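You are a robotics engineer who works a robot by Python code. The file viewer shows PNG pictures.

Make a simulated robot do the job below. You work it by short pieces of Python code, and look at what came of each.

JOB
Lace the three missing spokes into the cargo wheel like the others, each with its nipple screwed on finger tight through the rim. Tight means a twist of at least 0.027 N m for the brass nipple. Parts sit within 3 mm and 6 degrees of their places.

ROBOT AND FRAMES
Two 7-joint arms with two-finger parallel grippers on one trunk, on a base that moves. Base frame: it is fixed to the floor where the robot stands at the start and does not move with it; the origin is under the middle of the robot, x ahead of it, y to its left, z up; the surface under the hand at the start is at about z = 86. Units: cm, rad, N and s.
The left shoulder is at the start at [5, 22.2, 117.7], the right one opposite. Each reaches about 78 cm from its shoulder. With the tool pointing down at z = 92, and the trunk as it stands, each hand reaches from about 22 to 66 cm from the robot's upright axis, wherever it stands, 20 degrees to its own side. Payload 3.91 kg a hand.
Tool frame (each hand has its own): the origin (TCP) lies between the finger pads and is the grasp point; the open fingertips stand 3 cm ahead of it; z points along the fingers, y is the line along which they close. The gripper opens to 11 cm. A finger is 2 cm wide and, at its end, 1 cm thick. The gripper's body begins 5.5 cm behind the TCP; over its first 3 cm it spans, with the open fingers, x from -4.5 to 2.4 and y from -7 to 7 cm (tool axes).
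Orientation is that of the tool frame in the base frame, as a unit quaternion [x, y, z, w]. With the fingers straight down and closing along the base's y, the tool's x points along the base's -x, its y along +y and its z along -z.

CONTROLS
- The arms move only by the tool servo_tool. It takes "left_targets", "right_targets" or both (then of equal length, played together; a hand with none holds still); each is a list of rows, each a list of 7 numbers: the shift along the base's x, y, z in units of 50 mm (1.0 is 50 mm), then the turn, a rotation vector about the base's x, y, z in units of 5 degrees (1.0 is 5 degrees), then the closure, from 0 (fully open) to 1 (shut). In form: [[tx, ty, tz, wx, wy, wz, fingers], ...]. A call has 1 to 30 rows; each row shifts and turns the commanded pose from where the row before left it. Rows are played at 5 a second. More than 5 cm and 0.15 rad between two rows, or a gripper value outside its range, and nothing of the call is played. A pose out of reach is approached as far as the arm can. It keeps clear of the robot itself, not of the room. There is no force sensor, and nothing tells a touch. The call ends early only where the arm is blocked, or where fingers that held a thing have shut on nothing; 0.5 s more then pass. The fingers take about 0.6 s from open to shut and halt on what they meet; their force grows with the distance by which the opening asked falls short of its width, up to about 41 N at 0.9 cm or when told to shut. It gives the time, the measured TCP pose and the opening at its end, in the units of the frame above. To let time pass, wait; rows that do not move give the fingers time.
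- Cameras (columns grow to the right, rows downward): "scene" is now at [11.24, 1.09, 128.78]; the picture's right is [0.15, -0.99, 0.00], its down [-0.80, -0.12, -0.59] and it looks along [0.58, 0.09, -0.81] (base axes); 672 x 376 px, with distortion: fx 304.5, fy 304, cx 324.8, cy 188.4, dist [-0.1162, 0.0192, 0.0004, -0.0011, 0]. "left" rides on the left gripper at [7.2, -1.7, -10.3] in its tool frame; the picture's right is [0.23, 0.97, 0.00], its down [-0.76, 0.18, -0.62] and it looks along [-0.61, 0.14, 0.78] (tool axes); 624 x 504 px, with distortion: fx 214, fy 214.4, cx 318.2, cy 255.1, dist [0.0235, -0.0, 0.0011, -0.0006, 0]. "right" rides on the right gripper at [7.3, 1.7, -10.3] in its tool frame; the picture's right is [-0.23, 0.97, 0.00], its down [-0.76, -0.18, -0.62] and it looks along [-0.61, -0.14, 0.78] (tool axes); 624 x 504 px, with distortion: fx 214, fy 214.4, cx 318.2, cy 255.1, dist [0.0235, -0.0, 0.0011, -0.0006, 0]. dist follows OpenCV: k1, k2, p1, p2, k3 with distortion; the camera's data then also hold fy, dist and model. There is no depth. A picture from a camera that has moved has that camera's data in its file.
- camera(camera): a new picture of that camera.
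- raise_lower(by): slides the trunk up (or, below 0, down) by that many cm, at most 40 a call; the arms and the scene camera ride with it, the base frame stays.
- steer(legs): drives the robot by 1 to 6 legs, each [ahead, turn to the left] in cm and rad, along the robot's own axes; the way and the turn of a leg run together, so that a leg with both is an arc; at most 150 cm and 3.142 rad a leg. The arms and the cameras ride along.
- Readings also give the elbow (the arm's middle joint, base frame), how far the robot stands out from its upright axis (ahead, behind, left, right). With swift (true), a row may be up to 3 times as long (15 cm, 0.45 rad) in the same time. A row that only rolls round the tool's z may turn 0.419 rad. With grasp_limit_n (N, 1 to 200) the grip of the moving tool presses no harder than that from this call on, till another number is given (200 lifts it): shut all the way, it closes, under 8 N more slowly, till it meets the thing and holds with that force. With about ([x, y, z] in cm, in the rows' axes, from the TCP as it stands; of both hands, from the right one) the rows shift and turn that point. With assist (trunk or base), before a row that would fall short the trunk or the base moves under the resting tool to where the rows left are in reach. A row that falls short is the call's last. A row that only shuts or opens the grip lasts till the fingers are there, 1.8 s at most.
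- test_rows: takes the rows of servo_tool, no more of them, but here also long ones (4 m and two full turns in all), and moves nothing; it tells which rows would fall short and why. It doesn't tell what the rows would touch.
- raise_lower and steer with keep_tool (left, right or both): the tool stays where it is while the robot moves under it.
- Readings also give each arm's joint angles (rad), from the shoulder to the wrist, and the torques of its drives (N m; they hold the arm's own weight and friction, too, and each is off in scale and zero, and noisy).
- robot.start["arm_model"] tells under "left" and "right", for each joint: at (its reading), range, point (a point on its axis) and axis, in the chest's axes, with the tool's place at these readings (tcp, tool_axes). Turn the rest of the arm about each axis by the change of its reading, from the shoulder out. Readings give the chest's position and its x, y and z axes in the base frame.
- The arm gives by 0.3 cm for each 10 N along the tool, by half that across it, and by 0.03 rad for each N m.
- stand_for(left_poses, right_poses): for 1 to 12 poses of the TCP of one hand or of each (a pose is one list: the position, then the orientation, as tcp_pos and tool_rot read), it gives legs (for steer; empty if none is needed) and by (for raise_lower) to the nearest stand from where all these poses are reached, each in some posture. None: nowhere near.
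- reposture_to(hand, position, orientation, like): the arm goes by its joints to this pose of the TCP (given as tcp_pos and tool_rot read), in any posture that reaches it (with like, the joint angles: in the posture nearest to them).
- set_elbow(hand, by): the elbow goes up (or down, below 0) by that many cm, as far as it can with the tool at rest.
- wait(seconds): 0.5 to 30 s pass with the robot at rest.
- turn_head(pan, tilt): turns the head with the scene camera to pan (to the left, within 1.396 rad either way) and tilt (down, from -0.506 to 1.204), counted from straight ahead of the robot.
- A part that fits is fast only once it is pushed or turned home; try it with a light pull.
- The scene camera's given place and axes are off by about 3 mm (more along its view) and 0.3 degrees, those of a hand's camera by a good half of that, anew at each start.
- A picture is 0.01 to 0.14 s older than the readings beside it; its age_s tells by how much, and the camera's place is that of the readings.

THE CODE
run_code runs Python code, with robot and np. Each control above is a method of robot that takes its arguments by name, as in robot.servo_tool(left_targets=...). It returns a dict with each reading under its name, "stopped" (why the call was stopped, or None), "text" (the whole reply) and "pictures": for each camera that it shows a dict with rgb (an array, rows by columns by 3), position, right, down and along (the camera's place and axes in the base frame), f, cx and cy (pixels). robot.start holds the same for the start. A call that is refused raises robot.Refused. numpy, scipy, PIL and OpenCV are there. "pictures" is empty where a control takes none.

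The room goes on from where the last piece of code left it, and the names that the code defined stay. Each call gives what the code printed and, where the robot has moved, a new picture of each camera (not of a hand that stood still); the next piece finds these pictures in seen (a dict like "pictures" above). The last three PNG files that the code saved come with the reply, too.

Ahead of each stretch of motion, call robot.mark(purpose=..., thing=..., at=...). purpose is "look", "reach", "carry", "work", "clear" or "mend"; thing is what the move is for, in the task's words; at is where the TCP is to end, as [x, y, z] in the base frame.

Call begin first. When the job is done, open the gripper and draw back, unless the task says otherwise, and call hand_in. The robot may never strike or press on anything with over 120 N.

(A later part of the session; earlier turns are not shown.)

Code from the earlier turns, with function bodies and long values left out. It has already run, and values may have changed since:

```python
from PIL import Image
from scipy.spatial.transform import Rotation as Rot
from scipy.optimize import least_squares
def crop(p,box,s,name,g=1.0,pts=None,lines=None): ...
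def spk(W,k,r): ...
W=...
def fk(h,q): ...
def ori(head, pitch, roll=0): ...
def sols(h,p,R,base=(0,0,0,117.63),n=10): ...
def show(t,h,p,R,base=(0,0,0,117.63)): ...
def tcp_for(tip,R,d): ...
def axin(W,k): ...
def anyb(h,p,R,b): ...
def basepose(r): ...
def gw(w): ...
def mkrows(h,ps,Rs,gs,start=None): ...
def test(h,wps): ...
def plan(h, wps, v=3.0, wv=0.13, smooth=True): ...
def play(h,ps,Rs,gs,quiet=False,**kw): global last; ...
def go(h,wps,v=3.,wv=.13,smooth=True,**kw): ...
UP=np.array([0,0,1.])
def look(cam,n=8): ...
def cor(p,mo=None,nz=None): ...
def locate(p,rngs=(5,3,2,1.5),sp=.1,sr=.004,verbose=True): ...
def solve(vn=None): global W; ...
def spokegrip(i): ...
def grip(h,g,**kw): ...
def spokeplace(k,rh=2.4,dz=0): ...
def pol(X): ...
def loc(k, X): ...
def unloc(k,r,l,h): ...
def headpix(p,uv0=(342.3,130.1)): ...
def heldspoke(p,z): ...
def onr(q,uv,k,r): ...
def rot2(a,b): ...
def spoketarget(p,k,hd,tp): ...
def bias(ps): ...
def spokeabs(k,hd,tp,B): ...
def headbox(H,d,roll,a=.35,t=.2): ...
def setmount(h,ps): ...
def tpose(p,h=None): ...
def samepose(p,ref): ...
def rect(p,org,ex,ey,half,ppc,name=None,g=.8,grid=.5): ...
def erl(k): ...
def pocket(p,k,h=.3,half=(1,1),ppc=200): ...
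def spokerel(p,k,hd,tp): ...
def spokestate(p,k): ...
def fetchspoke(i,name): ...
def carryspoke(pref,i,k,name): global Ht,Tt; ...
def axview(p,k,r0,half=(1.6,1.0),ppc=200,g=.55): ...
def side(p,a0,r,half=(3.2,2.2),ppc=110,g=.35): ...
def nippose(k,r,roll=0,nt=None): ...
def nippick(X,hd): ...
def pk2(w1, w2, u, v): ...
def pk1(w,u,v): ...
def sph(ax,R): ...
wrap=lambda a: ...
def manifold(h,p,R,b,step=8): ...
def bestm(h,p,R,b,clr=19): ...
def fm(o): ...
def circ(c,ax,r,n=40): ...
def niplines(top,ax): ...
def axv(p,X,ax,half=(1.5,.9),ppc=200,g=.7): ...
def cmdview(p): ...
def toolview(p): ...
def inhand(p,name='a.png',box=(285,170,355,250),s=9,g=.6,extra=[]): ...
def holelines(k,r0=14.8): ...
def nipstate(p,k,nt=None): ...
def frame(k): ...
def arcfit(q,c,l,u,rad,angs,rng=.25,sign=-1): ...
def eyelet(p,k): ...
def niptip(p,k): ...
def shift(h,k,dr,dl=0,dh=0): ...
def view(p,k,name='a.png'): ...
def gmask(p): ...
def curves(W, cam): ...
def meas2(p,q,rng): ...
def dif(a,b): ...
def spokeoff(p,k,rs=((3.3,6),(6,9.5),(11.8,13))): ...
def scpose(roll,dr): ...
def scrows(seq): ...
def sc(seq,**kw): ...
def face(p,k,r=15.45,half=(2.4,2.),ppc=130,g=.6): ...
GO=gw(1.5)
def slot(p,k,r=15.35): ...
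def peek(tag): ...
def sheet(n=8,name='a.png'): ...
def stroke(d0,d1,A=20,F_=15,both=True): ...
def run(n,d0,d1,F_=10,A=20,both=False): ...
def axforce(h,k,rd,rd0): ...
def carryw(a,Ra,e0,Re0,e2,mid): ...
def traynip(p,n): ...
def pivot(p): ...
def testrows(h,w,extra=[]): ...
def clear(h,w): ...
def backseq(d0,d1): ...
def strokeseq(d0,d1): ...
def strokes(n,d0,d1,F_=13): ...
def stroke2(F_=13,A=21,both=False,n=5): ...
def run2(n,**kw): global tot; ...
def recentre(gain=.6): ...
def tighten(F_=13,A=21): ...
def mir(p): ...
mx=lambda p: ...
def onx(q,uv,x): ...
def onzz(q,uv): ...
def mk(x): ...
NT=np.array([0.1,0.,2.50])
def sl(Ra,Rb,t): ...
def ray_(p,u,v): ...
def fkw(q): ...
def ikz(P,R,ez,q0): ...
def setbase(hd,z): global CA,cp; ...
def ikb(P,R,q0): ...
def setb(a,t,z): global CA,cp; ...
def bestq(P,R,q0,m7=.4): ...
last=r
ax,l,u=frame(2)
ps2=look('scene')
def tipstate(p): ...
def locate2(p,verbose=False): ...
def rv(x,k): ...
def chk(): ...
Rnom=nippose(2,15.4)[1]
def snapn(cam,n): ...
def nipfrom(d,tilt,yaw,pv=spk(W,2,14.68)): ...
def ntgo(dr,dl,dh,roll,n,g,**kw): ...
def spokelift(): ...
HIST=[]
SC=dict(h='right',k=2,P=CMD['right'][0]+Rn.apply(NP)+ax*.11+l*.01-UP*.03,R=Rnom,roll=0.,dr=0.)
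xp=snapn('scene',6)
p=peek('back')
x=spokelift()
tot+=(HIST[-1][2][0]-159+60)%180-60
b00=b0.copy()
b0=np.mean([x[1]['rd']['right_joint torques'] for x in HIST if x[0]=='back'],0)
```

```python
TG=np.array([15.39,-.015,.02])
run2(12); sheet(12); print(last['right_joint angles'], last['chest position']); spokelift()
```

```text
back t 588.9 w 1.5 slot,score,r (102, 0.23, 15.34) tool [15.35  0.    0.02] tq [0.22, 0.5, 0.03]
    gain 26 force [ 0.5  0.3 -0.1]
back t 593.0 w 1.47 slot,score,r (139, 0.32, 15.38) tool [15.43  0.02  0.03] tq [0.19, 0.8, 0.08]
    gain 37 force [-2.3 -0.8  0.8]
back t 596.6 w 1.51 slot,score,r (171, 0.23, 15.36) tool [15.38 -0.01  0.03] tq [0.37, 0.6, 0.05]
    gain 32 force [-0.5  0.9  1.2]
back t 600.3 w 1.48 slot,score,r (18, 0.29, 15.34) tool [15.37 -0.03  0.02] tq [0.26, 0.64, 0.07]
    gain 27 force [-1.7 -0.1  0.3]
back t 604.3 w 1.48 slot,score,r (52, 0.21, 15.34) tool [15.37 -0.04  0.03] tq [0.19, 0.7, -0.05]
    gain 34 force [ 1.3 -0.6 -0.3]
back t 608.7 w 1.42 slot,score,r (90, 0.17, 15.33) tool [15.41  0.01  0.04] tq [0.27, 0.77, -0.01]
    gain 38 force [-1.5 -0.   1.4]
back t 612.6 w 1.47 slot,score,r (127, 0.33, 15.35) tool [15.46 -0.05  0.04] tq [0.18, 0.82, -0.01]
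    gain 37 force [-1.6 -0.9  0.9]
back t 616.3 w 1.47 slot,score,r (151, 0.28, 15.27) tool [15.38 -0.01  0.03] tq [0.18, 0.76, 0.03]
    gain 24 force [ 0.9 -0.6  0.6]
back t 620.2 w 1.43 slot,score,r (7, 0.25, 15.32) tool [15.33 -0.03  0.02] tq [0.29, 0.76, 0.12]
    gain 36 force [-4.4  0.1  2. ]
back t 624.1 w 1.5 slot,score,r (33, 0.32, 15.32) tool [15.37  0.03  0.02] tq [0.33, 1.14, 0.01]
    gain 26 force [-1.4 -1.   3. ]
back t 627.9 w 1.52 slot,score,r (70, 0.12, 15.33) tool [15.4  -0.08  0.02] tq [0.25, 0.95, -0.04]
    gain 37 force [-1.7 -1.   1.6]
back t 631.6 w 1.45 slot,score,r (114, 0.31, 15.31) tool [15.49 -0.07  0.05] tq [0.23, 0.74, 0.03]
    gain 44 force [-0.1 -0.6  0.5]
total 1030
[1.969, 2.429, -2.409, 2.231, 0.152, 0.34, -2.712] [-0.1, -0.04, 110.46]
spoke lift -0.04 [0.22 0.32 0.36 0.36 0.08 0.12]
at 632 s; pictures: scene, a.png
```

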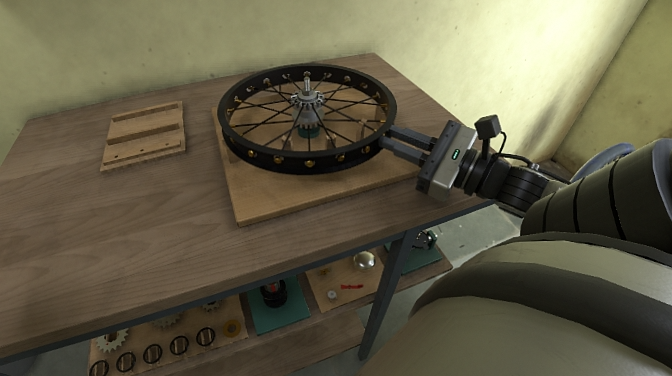

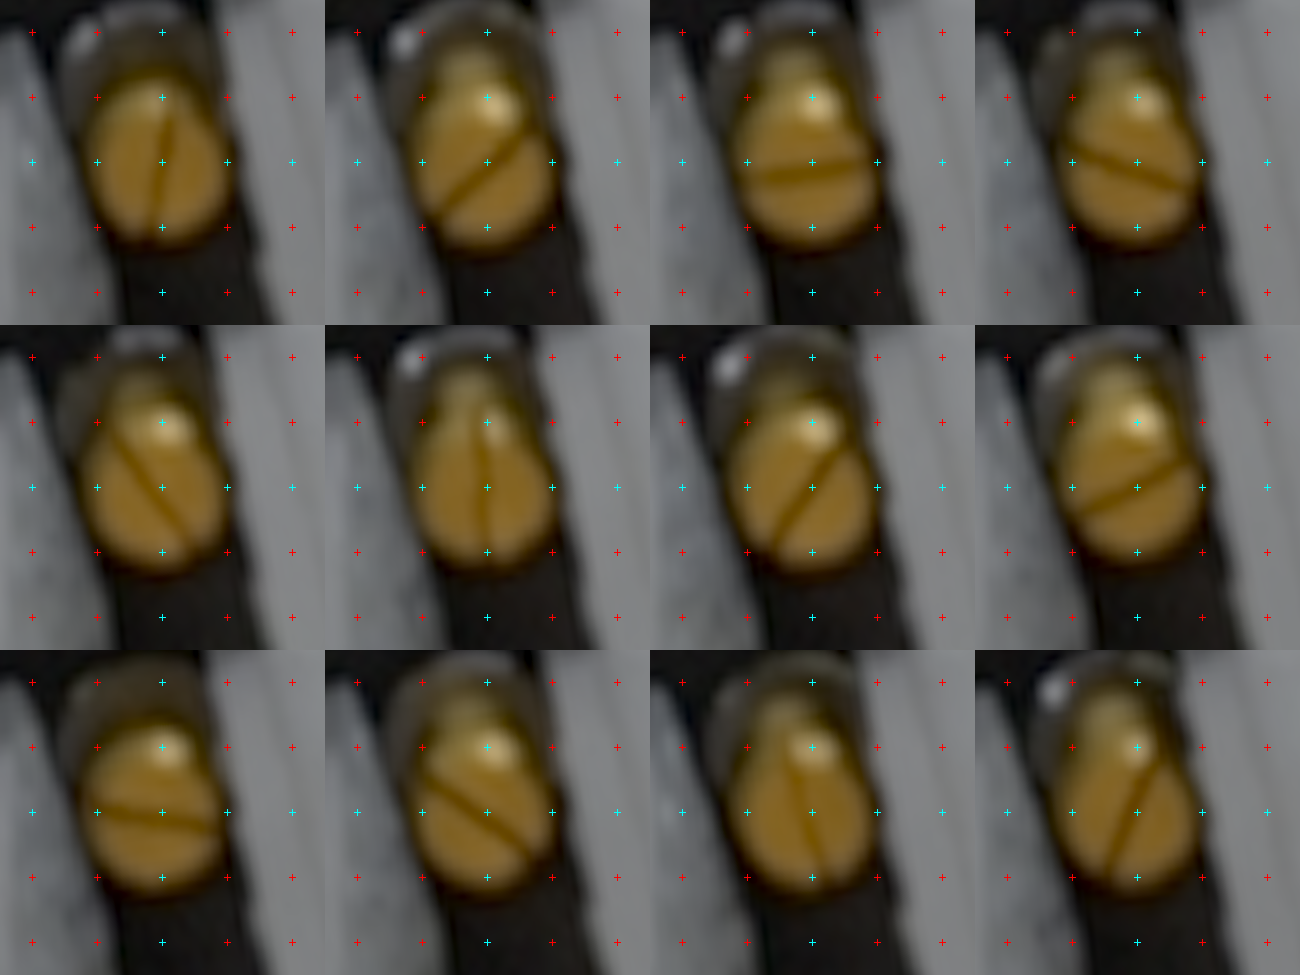

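```python
TG=np.array([15.38,-.015,.02])
run2(12); sheet(12); print(last['right_joint angles'], last['chest position']); spokelift()
```

```text
back t 635.5 w 1.5 slot,score,r (143, 0.35, 15.29) tool [15.32 -0.04  0.02] tq [0.15, 0.87, -0.01]
    gain 29 force [-2.9 -1.   1.3]
back t 639.2 w 1.47 slot,score,r (174, 0.23, 15.29) tool [15.32 -0.05  0.02] tq [0.1, 0.62, -0.02]
    gain 31 force [-0.9 -0.8 -0.2]
back t 642.7 w 1.49 slot,score,r (25, 0.29, 15.29) tool [15.33 -0.02  0.01] tq [0.08, 1.11, -0.05]
    gain 31 force [-2.4 -1.9  1.9]
back t 646.2 w 1.46 slot,score,r (60, 0.19, 15.28) tool [15.36 -0.09  0.03] tq [0.24, 0.9, -0.01]
    gain 35 force [ 0.4 -0.6  1.4]
back t 650.1 w 1.51 slot,score,r (101, 0.2, 15.27) tool [15.3  -0.    0.02] tq [0.18, 0.79, -0.03]
    gain 41 force [ 0.6 -0.4  0.9]
Traceback (most recent call last):
  File "code141", line 2, in <module>
    run2(12); sheet(12); print(last['right_joint angles'], last['chest position']); spokelift()
    ~~~~^^^^
  File "code88", line 24, in run2
    g,ok=stroke2(**kw); tot+=g
         ~~~~~~~^^^^^^
  File "code88", line 13, in stroke2
    assert .8<last[SC['h']+'_grip_width']<1.15,last['text']
           ^^^^^^^^^^^^^^^^^^^^^^^^^^^^^^^^^^^
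AssertionError: clock: 650.8
left_tcp_pos: [22.37, 44.59, 104.8]
left_tool_rot: [0.879, 0.295, 0.356, -0.121]
left_grip_width: 10.97
left_joint angles: [0.777, 0.883, -0.241, 2.407, 0.859, -2.005, -2.262]
left_joint torques: [7.66, 4.53, 3.98, -0.1, -0.57, 0.44, 0.02]
left_elbow: [-4.29, 48.55, 97.79]
right_tcp_pos: [47.29, -19.08, 93.18]
right_tool_rot: [0.6, 0.373, 0.695, -0.138]
right_grip_width: 1.42
right_joint angles: [1.962, 2.417, -2.407, 2.232, 0.18, 0.333, -2.731]
right_joint torques: [-0.75, -2.88, 6.97, 3.16, 0.61, 0.96, 0.1]
right_elbow: [8.4, -44.53, 100.67]
right joints allow a turn about the tool's z of: [6.283, -0.873]
trunk travel left (down, up): [-34.6, 13.7]
robot x, y, heading: [-0.13, 0.33, 0.503]
stands out: [44.8, 29.3, 52.3, 50.2]
chest position: [-0.08, -0.02, 110.42]
chest axes: [[0.8752, 0.4838, -0.0004], [-0.4838, 0.8752, 0.0], [0.0004, 0.0002, 1.0]]
head pan, tilt: [-0.7, 0.799]
at 651 s; pictures: scene
```

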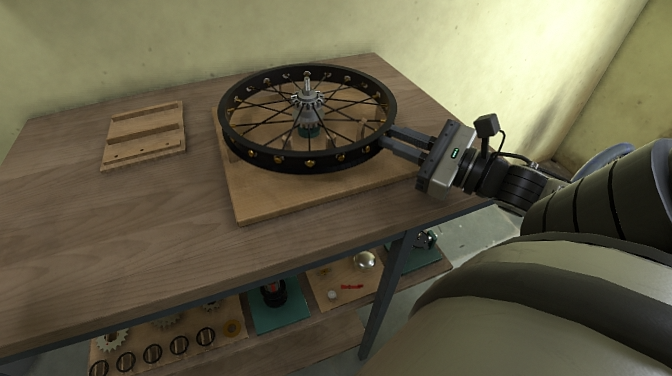

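```python
p=look('right',8); locate2(p,True); nipstate(p,2); view(p,2); print(slot(p,2), axforce('right',2,last,b0).round(1), tot)
```

```text
[-0.025 -0.362  0.076  0.001 -0.001 -0.001] [('rizt', 39, 0.04), ('rozt', 148, -0.07), ('lip', 39, -0.15), ('rozb', 54, 0.18), ('eye', 4, 0.52), ('eye', 6, 0.57)]
top/tip [15.315 -0.037  0.041 13.335 -0.043  0.034] dev [-0.052  0.157 -0.078]
(100, 0.21, 15.27) [-2.3  1.8  4.7] 1197
at 651 s; pictures: a.png
```

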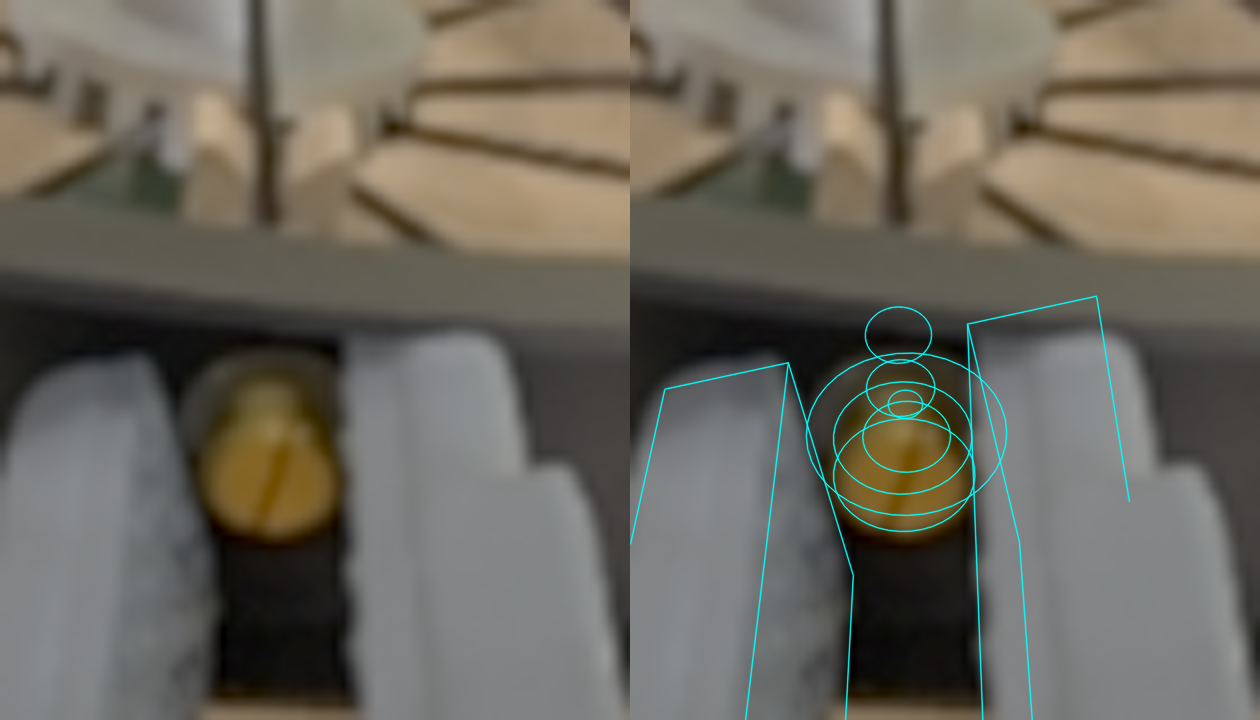

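```python
sc([(-21,0,GO,1),(-21,.12,GO,2)],quiet=True); SC['P']=SC['P']-ax*.12; SC['dr']=0.
peek('back'); TG=np.array([15.41,-.015,.02])
run2(5); sheet(8); print(last['right_joint angles'], last['chest position']); spokelift()
```

```text
back t 651.6 w 1.72 slot,score,r (99, 0.2, 15.29) tool [15.33 -0.18 -0.01] tq [0.37, 0.91, -0.09]
back t 655.8 w 1.48 slot,score,r (134, 0.3, 15.27) tool [15.5  -0.1   0.03] tq [0.22, 0.56, 0.01]
    gain 35 force [-1.5 -1.  -0.6]
back t 659.8 w 1.54 slot,score,r (170, 0.29, 15.27) tool [15.46 -0.09  0.03] tq [0.19, 0.62, -0.02]
    gain 36 force [-0.6 -0.8 -0.3]
back t 663.9 w 1.46 slot,score,r (23, 0.29, 15.26) tool [15.5  -0.02  0.05] tq [0.18, 0.88, 0.02]
    gain 33 force [-1.8 -0.7  1.3]
back t 667.8 w 1.5 slot,score,r (64, 0.18, 15.21) tool [15.37  0.03  0.02] tq [0.19, 0.69, -0.02]
    gain 41 force [-1.3 -0.7  0.5]
back t 672.2 w 1.47 slot,score,r (90, 0.14, 15.24) tool [15.38  0.    0.03] tq [0.23, 0.67, 0.05]
    gain 26 force [-2.5  0.   1. ]
total 1368
[1.965, 2.412, -2.414, 2.218, 0.208, 0.351, -2.765] [0.12, -0.03, 110.37]
spoke lift 0.04 [-0.36 -0.32 -0.3  -0.38 -0.12 -0.16]
at 672 s; pictures: scene, a.png
```

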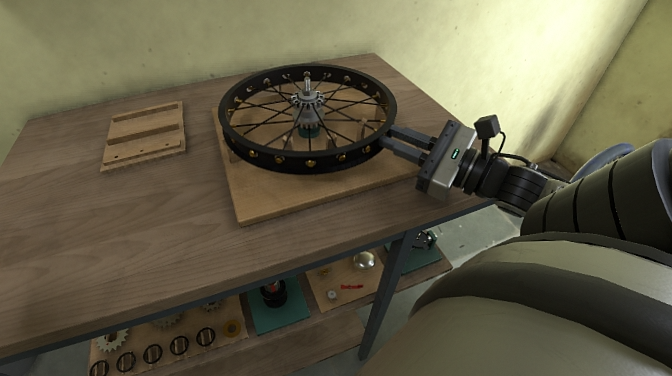

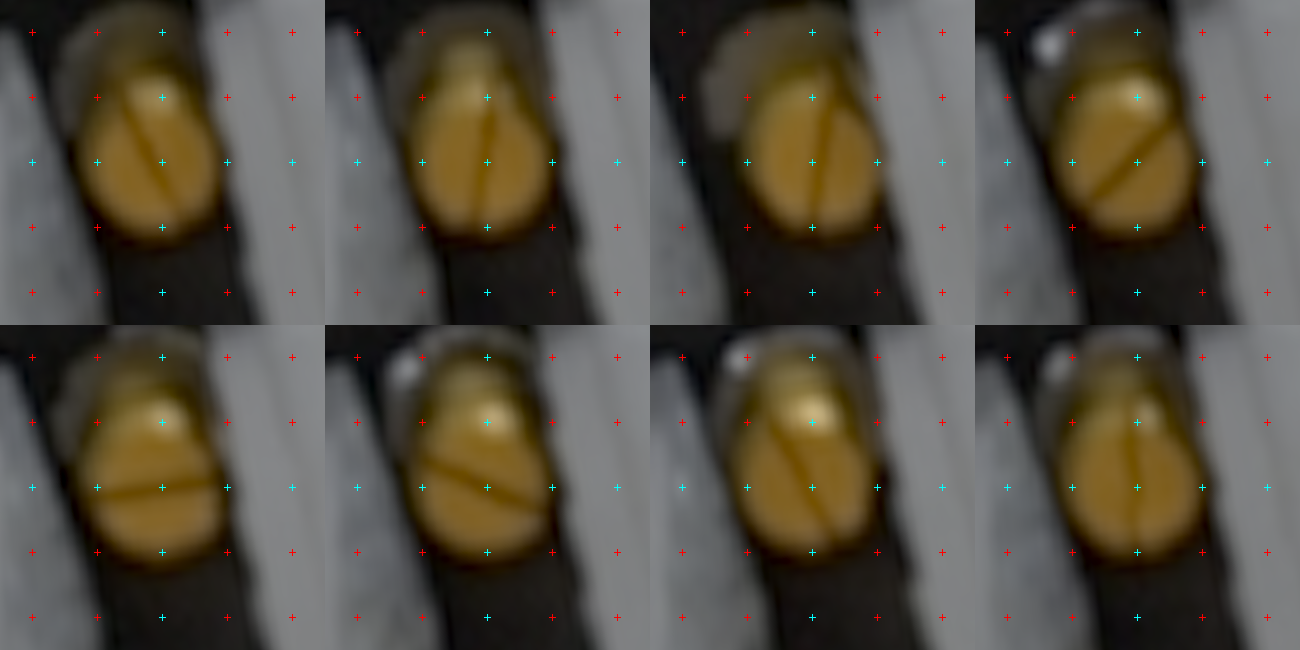

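```python
TG=np.array([15.39,-.015,.02])
run2(2)
tighten(); spokelift()
```

```text
back t 676.1 w 1.48 slot,score,r (130, 0.34, 15.25) tool [15.43 -0.06 -0.  ] tq [0.22, 0.77, 0.0]
    gain 40 force [-3.  -0.7  0.8]
back t 680.1 w 1.44 slot,score,r (157, 0.3, 15.2) tool [15.34 -0.03  0.02] tq [0.14, 0.82, -0.01]
    gain 27 force [ 0.2 -0.8  0.9]
total 1435
turned t 682.6 w 1.01 slot,score,r (172, 0.33, 15.19) tool [15.45  0.07  0.1 ] tq [0.27, 0.63, -0.04]
    force [-4.7  0.9  1.2]
open t 683.2 w 1.49 slot,score,r (157, 0.35, 15.18) tool [15.45  0.06  0.07] tq [0.31, 0.89, -0.01]
spoke lift 0.03 [-0.68 -0.58 -0.58 -0.62 -0.5  -0.4 ]
at 683 s; pictures: scene, right, a.png, b.png
```

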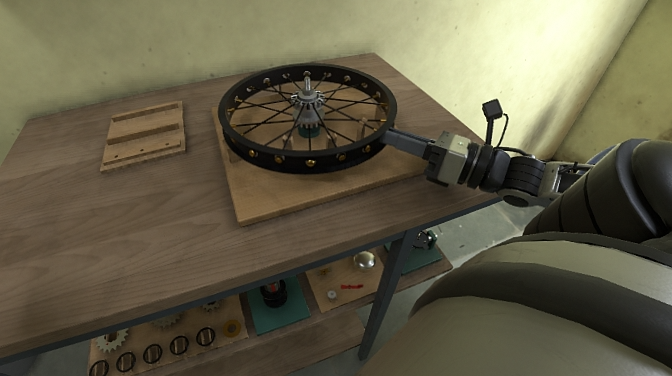

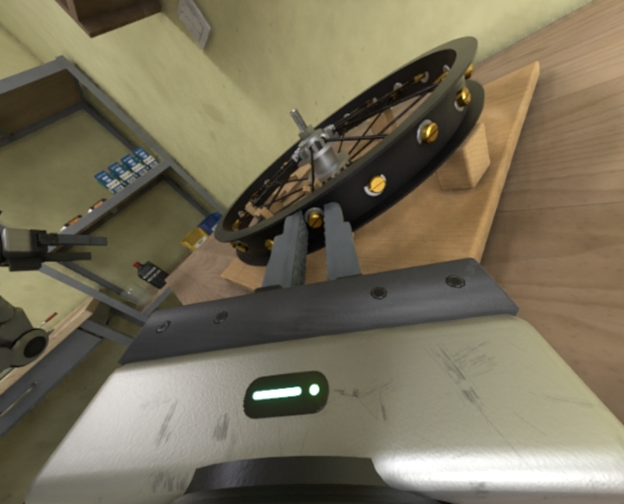

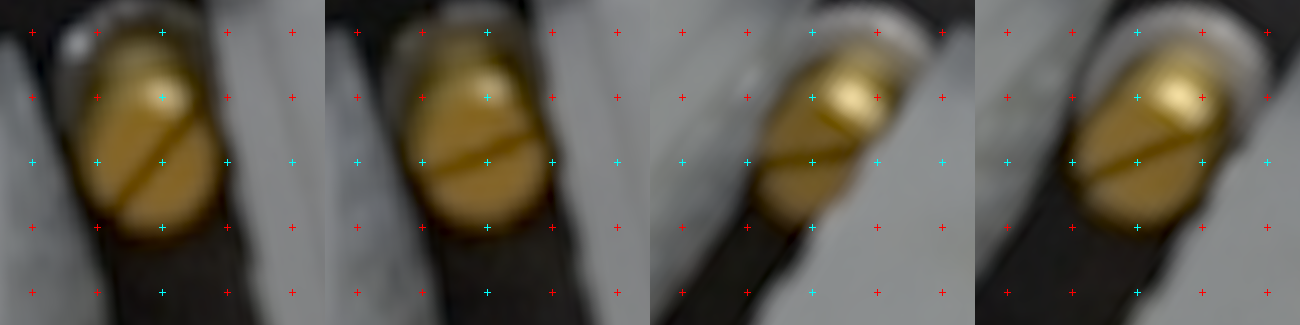

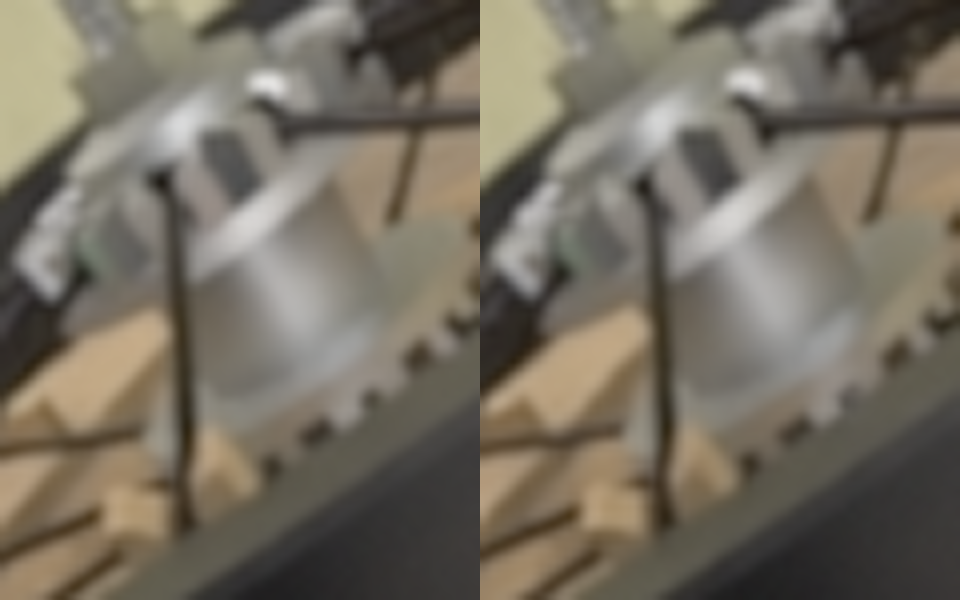

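```python
for k_,v in list(globals().items()):
    if isinstance(v,list) and len(v)>5 and isinstance(v[0],tuple) and len(v[0])==3 and isinstance(v[0][0],str) and isinstance(v[0][1],dict):
        print(k_,len(v),[(x[0],x[2],x[1]['rd'][x[1]['cam']+'_grip_width']) for x in v[:3]],'...')
        for x in v[-10:]:
            t,Rt=tpose(x[1]); kk={'H1':-2}.get(k_,None)
            print('    ',x[0],x[1]['rd']['clock'],x[2],x[1]['rd'][x[1]['cam']+'_grip_width'],x[1]['rd'][x[1]['cam']+'_joint torques'][6], np.hypot(*((t+Rt.apply(NT))[:2]-[W['cx'],W['cy']])).round(2))
Image.fromarray(np.hstack([rect(x[1],spk(W,2,2.4),l,-u,(.9,.9),180,None,.8,grid=0) for x in HIST[-4:]])).save('a.png')
```

```text
HIST 48 [('turned', (4, 0.25, 15.36), 1.0), ('back', (2, 0.25, 15.36), 1.66), ('back', (32, 0.28, 15.38), 1.47)] ...
     back 651.6 (99, 0.2, 15.29) 1.72 -0.09 15.34
     back 655.8 (134, 0.3, 15.27) 1.48 0.01 15.5
     back 659.8 (170, 0.29, 15.27) 1.54 -0.02 15.46
     back 663.9 (23, 0.29, 15.26) 1.46 0.02 15.5
     back 667.8 (64, 0.18, 15.21) 1.5 -0.02 15.37
     back 672.2 (90, 0.14, 15.24) 1.47 0.05 15.38
     back 676.1 (130, 0.34, 15.25) 1.48 0.0 15.43
     back 680.1 (157, 0.3, 15.2) 1.44 -0.01 15.34
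     turned 682.6 (172, 0.33, 15.19) 1.01 -0.04 15.45
     open 683.2 (157, 0.35, 15.18) 1.49 -0.01 15.45
HIST1 73 [('turned', (61, 0.23, 15.35), 0.96), ('back', (61, 0.05, 15.29), 1.45), ('turned', (93, 0.13, 15.32), 0.94)] ...
     back 241.3 (127, 0.39, 15.2) 1.54 0.02 15.4
     back 245.0 (157, 0.32, 15.19) 1.49 -0.06 15.35
     back 248.8 (178, 0.39, 15.18) 1.49 -0.08 15.44
     back 252.8 (8, 0.38, 15.1) 1.48 -0.01 15.38
     turned 254.8 (29, 0.38, 15.19) 0.99 0.02 15.39
     back 256.8 (10, 0.4, 15.16) 1.47 0.0 15.33
     gripped 257.3 (11, 0.4, 15.2) 1.0 -0.09 15.38
     pulled 258.4 (12, 0.4, 15.17) 0.99 -0.05 15.51
     turned 262.4 (32, 0.38, 15.17) 0.97 -0.03 15.39
     open 262.7 (12, 0.38, 15.23) 1.44 -0.03 15.38
HIST2 52 [('turned', (34, 0.37, 15.36), 0.97), ('back', (24, 0.4, 15.35), 1.45), ('turned', (69, 0.39, 15.31), 1.0)] ...
     back 441.1 (155, -0.0, 15.2) 1.46 0.01 15.42
     back 445.0 (102, 0.39, 15.23) 1.48 0.01 15.43
     back 448.8 (130, 0.39, 15.22) 1.49 -0.02 15.39
     back 453.0 (166, 0.4, 15.24) 1.47 -0.02 15.4
     back 456.8 (0, 0.39, 15.2) 1.52 0.05 15.49
     turned 459.3 (35, 0.38, 15.22) 0.93 -0.09 15.4
     open 459.8 (10, 0.4, 15.23) 1.46 -0.03 15.4
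     back 461.4 (10, 0.4, 15.18) 1.46 0.07 15.39
     turned 463.9 (30, 0.38, 15.19) 0.99 -0.08 15.41
     open 464.6 (10, 0.4, 15.21) 1.46 0.05 15.41
at 683 s; pictures: a.png
```

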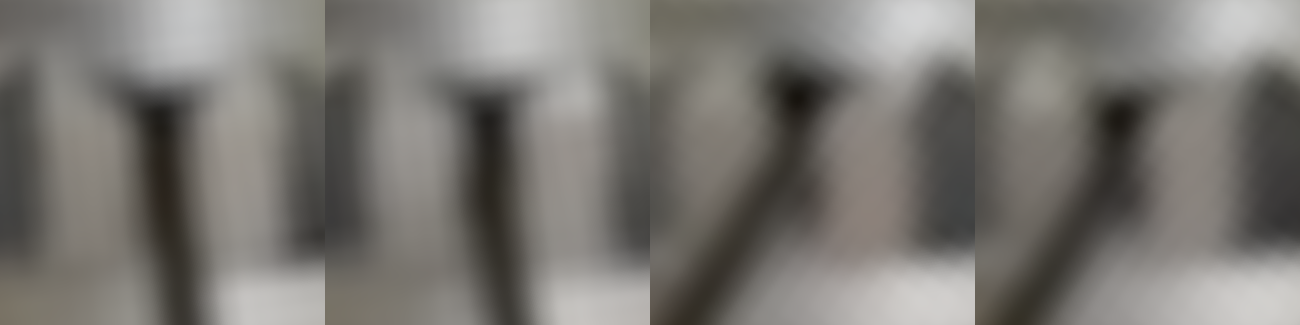

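```python
sc([(-21,SC['dr'],GO,5)]); peek('back')
p=HIST[-1][1]; t,Rt=tpose(p); e=np.array([15.38,-.015,.02])-loc(2,t+Rt.apply(NT))[0]; print(e)
mv=recentre()
sc(([(-21,0,GO,1)] if mv else [])+[(-21,0,1.,1)],quiet=True,grasp_limit_n=15); peek('gripped')
assert .85<last['right_grip_width']<1.1
sc([(21,-.04,1.,7)],quiet=True); peek('turned'); print('    force',axforce('right',2,last,b00).round(1))
sc([(21,0,GO,1)],quiet=True); peek('open'); sheet(4)
Image.fromarray(np.hstack([rect(x[1],spk(W,2,2.4),l,-u,(.9,.9),180,None,.8,grid=0) for x in HIST[-4:]])).save('b.png')
```

```text
right t 684.7 pos [ 47.25 -19.34  93.12] err [0.059 0.105 0.071] [ 0.04  0.11 -0.24] w 1.49 q [1.957, 2.409, -2.412, 2.227, 0.239, 0.34, -2.789] tq [-1.38, -2.48, 5.22, 3.54, 0.18, 0.66, -0.02] chest [-0.02, 0.03, 110.5]
back t 684.7 w 1.49 slot,score,r (155, 0.3, 15.2) tool [15.37 -0.04  0.02] tq [0.18, 0.66, -0.02]
[ 0.006  0.027 -0.002]
gripped t 685.3 w 0.97 slot,score,r (155, 0.26, 15.21) tool [15.38 -0.05  0.02] tq [0.2, 0.55, 0.02]
turned t 687.0 w 0.97 slot,score,r (3, 0.28, 15.22) tool [15.43  0.    0.07] tq [0.33, 0.57, 0.0]
    force [-1.8  0.7  0.8]
open t 687.6 w 1.47 slot,score,r (164, 0.27, 15.21) tool [15.46 -0.03  0.07] tq [0.22, 0.82, 0.03]
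at 688 s; pictures: scene, a.png, b.png
```

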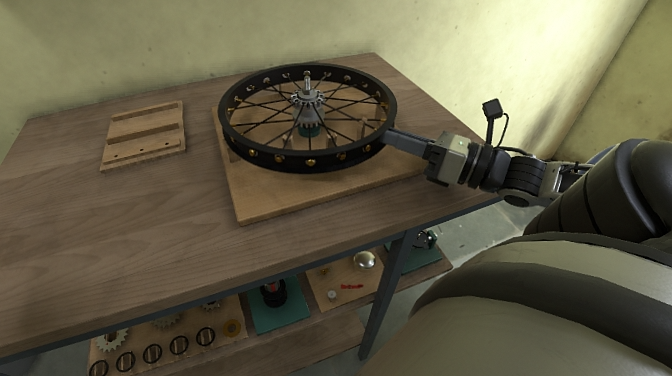

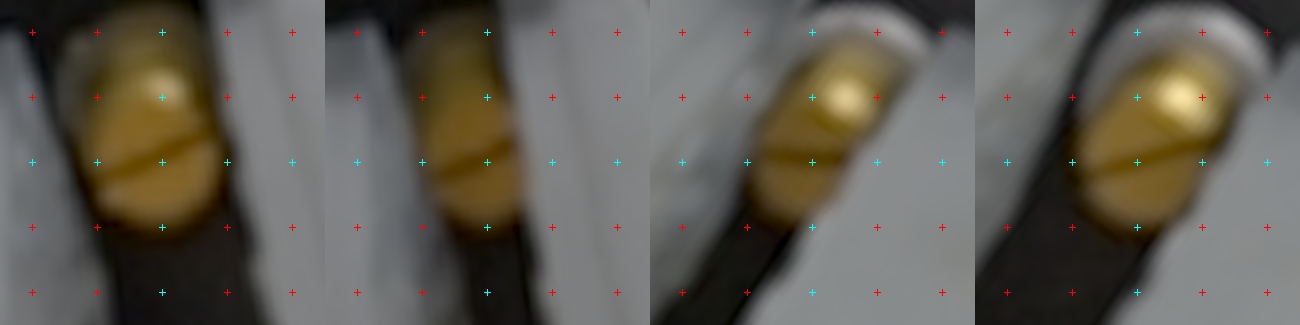

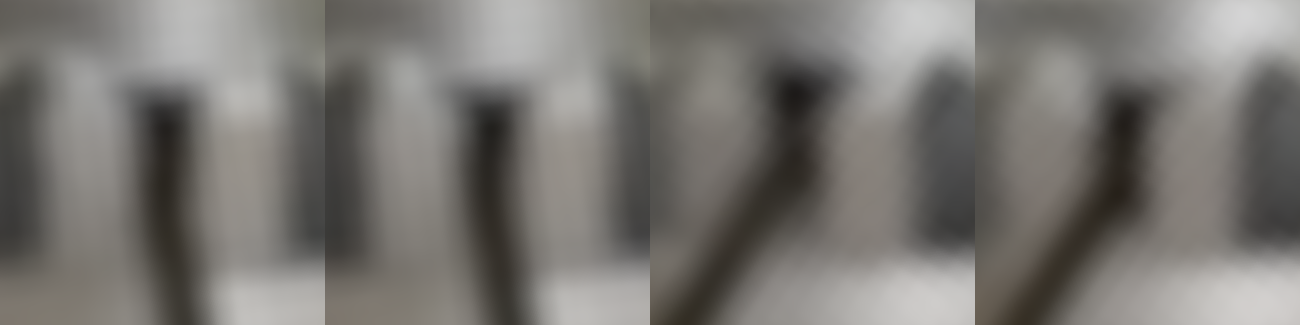

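```python
sc([(-21,SC['dr'],GO,5)]); peek('back')
mv=recentre()
sc(([(-21,0,GO,1)] if mv else [])+[(-21,0,1.,1)],quiet=True,grasp_limit_n=15); peek('gripped')
assert .85<last['right_grip_width']<1.1
sc([(21,-.04,1.,7)],quiet=True); peek('turned'); print('    force',axforce('right',2,last,b00).round(1))
sc([(21,0,GO,1)],quiet=True); peek('open'); sheet(4)
Image.fromarray(np.hstack([rect(x[1],spk(W,2,2.4),l,-u,(.9,.9),180,None,.8,grid=0) for x in HIST[-4:]])).save('b.png')
```

```text
right t 689.0 pos [ 47.26 -19.31  93.14] err [0.069 0.135 0.091] [ 0.16 -0.24  0.  ] w 1.47 q [1.958, 2.41, -2.412, 2.225, 0.234, 0.347, -2.787] tq [-1.56, -2.68, 5.1, 2.94, 0.15, 0.73, 0.03] chest [0.02, 0.1, 110.29]
back t 689.0 w 1.47 slot,score,r (162, 0.29, 15.24) tool [15.38 -0.1   0.03] tq [0.15, 0.73, 0.03]
gripped t 689.8 w 0.95 slot,score,r (163, 0.22, 15.22) tool [15.39 -0.09  0.02] tq [0.25, 0.68, 0.04]
turned t 691.6 w 0.96 slot,score,r (5, 0.26, 15.23) tool [15.44  0.02  0.09] tq [0.3, 0.69, 0.11]
    force [-2.4  0.3  1.2]
open t 692.2 w 1.44 slot,score,r (164, 0.32, 15.19) tool [15.45  0.03  0.07] tq [0.31, 0.85, 0.04]
at 692 s; pictures: scene, a.png, b.png
```

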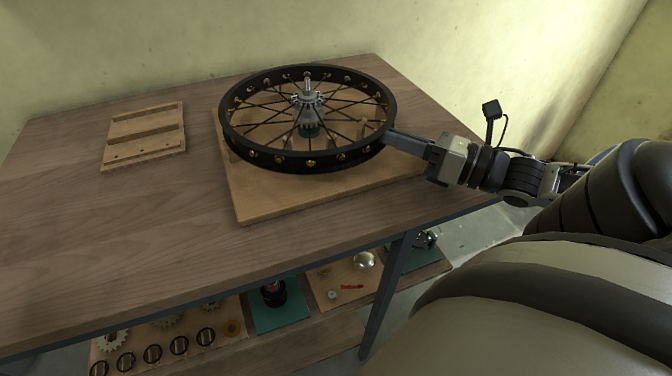

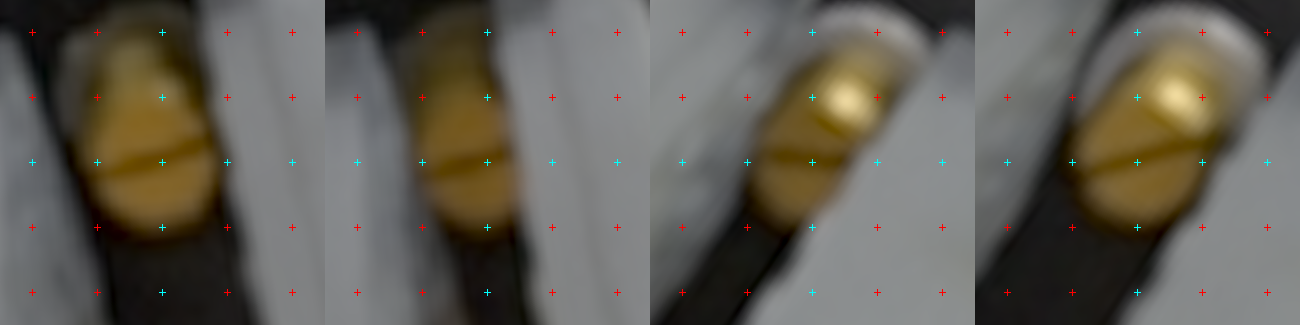

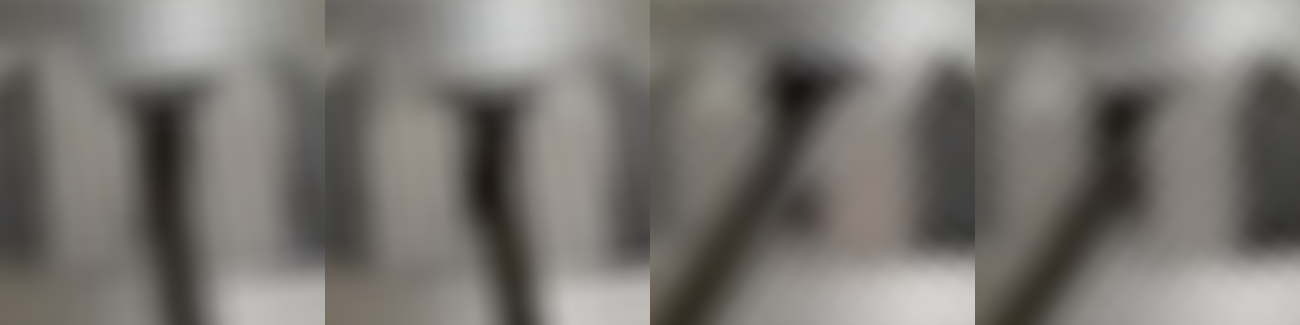

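```python
HIST3=list(HIST)
cp=np.array(last['chest position']); CA=np.array(last['chest axes']).T
P1,R1=scpose(21,1.6)
Rend=Rnom*Rot.from_rotvec([0,-np.radians(12),0])
Pend=nippose(2,21.5)[0]+UP*8
w=[(P1,R1,GO,.6),(scpose(21,3.2)[0]+UP*.8,R1,gw(3),1.),(Pend,Rend,0.,1.8)]
print(testrows('right',w),clear('right',w))
q=np.array(last['right_joint angles'])
for p_,R_,g_ in zip(*plan('right',w)):
    s_=least_squares(lambda x:np.r_[fkw(x)[0]-p_,(fkw(x)[1]*R_.inv()).as_rotvec()*30,(x-q)*.05],q); q=s_.x; print(p_.round(1),q.round(2),round(g_,2))
```

```text
every row is in reach [0.  0.  0.  0.  0.  0.8 1.4 2.3 3.4 4.6 5.5 5.9]
[ 47.2 -19.7  93. ] [ 1.74  2.23 -2.33  2.15  0.53  0.53 -2.26] 0.86
[ 47. -20.  93.] [ 1.73  2.24 -2.33  2.15  0.52  0.54 -2.26] 0.86
[ 46.6 -20.4  92.9] [ 1.71  2.25 -2.32  2.15  0.51  0.56 -2.26] 0.86
[ 46.2 -20.8  92.9] [ 1.69  2.26 -2.31  2.15  0.5   0.58 -2.25] 0.8
[ 45.7 -21.3  93.1] [ 1.66  2.28 -2.29  2.15  0.49  0.6  -2.24] 0.73
[ 45.2 -21.8  93.7] [ 1.61  2.3  -2.24  2.17  0.47  0.6  -2.22] 0.58
[ 44.7 -22.3  94.7] [ 1.55  2.33 -2.17  2.21  0.45  0.58 -2.21] 0.44
[ 44.3 -22.7  96. ] [ 1.47  2.37 -2.07  2.25  0.41  0.55 -2.2 ] 0.29
[ 43.9 -23.1  97.4] [ 1.4   2.41 -1.97  2.29  0.38  0.52 -2.18] 0.15
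[ 43.5 -23.5  98.7] [ 1.33  2.46 -1.87  2.33  0.35  0.5  -2.17] 0.0
[ 43.2 -23.8  99.6] [ 1.29  2.49 -1.81  2.35  0.33  0.49 -2.16] 0.0
[ 43.  -23.9 100.1] [ 1.27  2.5  -1.78  2.36  0.33  0.48 -2.15] 0.0
at 692 s; pictures: scene
```

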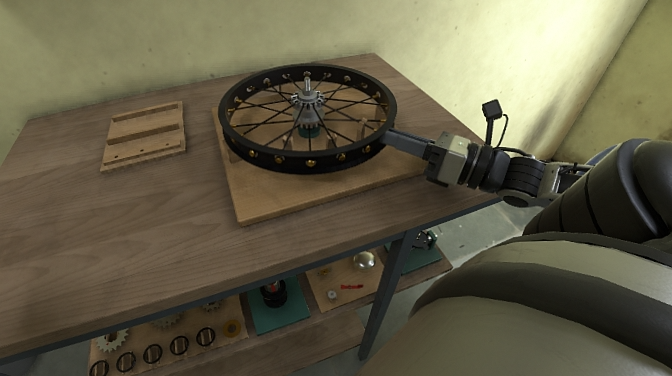

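```python
w=[(P1+UP*.2,R1,GO,.6),(scpose(21,3.2)[0]+UP*1.,R1,gw(2.5),1.),(Pend,Rend,0.,1.8)]
robot.mark(purpose='clear',thing='let go of the third nipple and draw back',at=Pend.tolist())
r=go('right',w,grasp_limit_n=200); print([x for x in r['text'].split('\n') if 'reach' in x])
pf=look('right',16); locate2(pf,True); sf=snapn('scene',12)
Image.fromarray(crop(pf,(215,95,455,255),6,None,.75)).save('a.png')
Image.fromarray(crop(sf,(210,55,410,185),7,None,.75)).save('b.png')
for k in (-4,-2,0,2,4): print(k,spokeoff(pf,k))
```

```text
right t 694.9 pos [ 43.02 -24.03 100.27] err [-0.013 -0.145  0.219] [-0.1  -0.22  0.09] w 11.0 q [1.274, 2.508, -1.787, 2.358, 0.311, 0.489, -2.143] tq [-2.8, 2.19, 4.94, 0.12, 0.47, 0.52, -0.05] chest [-0.1, -0.01, 110.32]
[]
[-0.023 -0.26   0.158 -0.     0.001 -0.004] [('rizt', 71, 0.04), ('rozt', 153, -0.01), ('lip', 29, -0.54), ('rozb', 55, 0.18), ('eye', 4, 0.16), ('eye', 3, 0.34)]
-4 ([0.12, 0.06, -0.53], 'px per cm lat/up', -2.6, 6.6)
-2 ([None, 0.07, 0.04], 'px per cm lat/up', -3.2, 6.7)
0 ([0.24, 0.05, -0.15], 'px per cm lat/up', -5.0, 5.8)
2 ([None, 0.19, -0.24], 'px per cm lat/up', -7.4, 0.7)
4 ([-0.03, 0.12, -0.13], 'px per cm lat/up', -5.7, -5.8)
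at 695 s; pictures: scene, right, a.png, b.png
```

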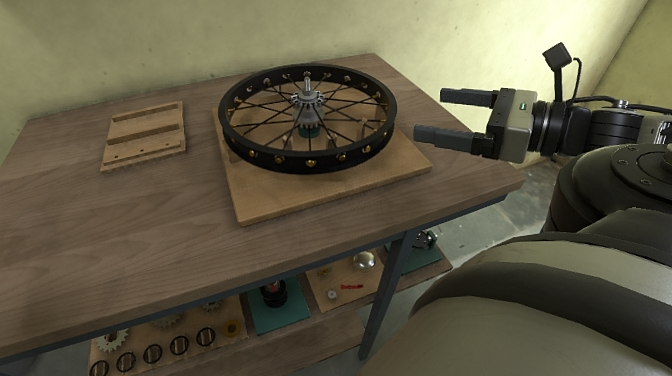

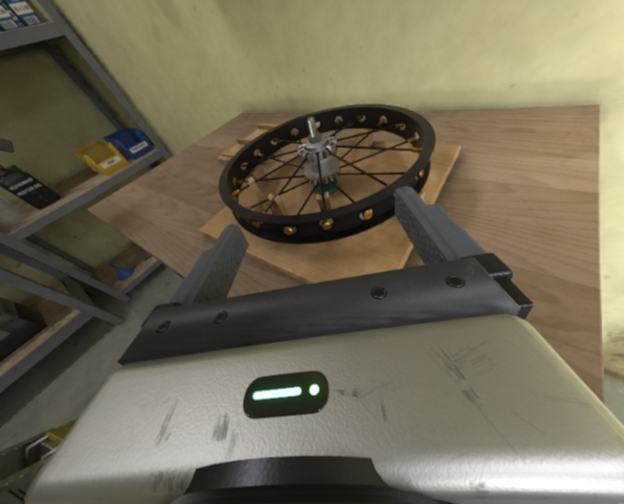

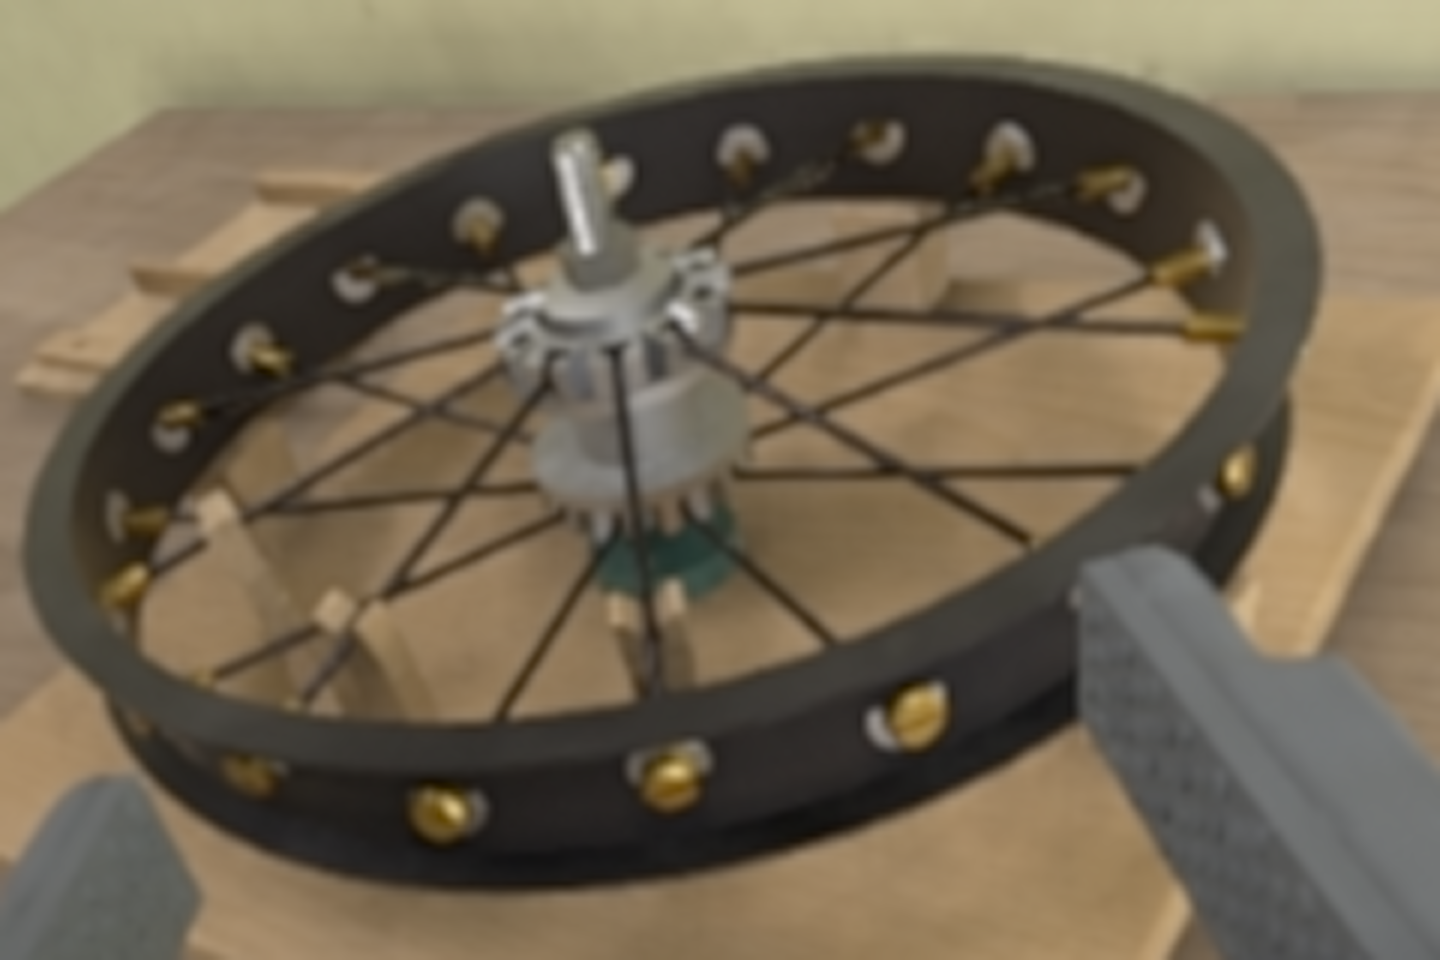

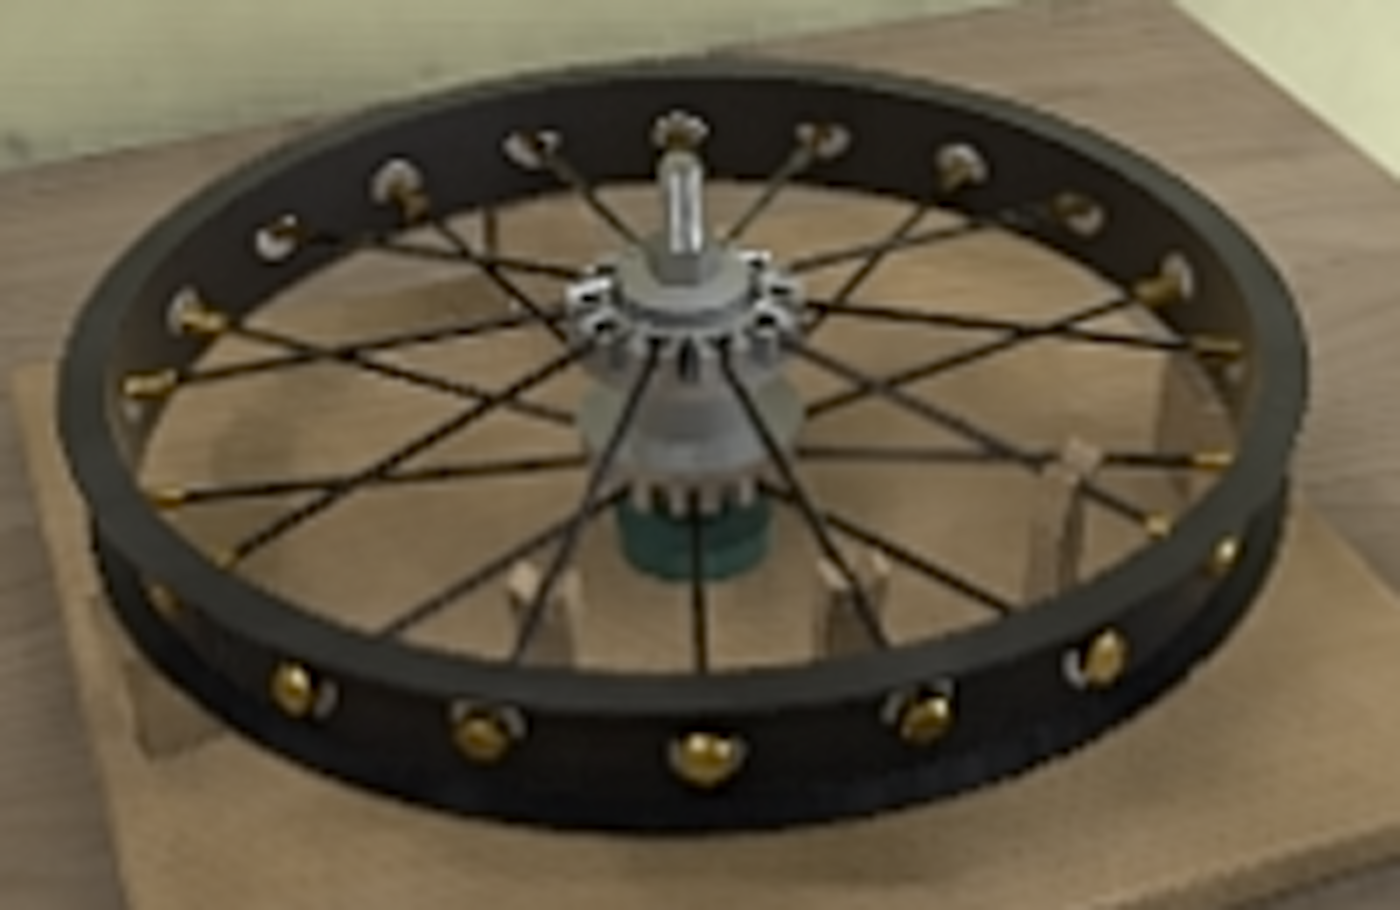

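```python
Image.fromarray(np.hstack([crop(sf,(285,80,331,120),15,None,.8),crop(pf,(294,128,340,168),15,None,.8)])).save('a.png')
print(slot(pf,2,15.2), last['right_grip_width'], last['left_grip_width'])
```

```text
(170, 0.04, 15.23) 11.0 10.97
at 695 s; pictures: a.png
```

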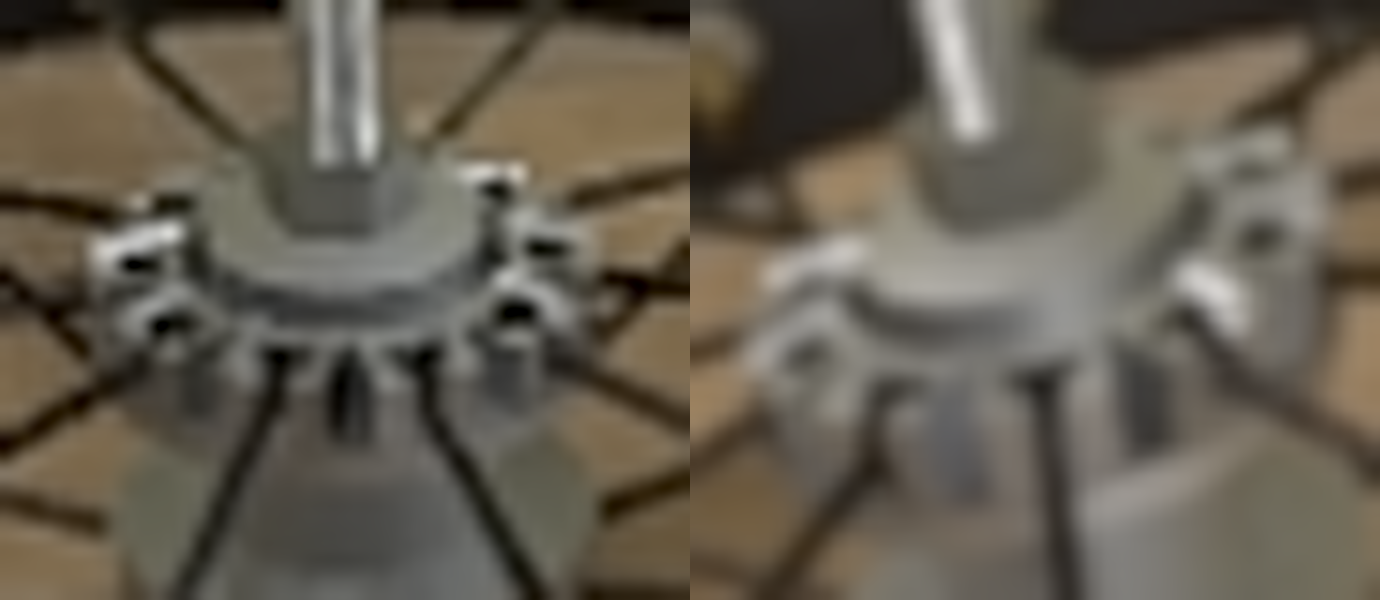

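Request:
hand_in()

```text
Handed in.
```

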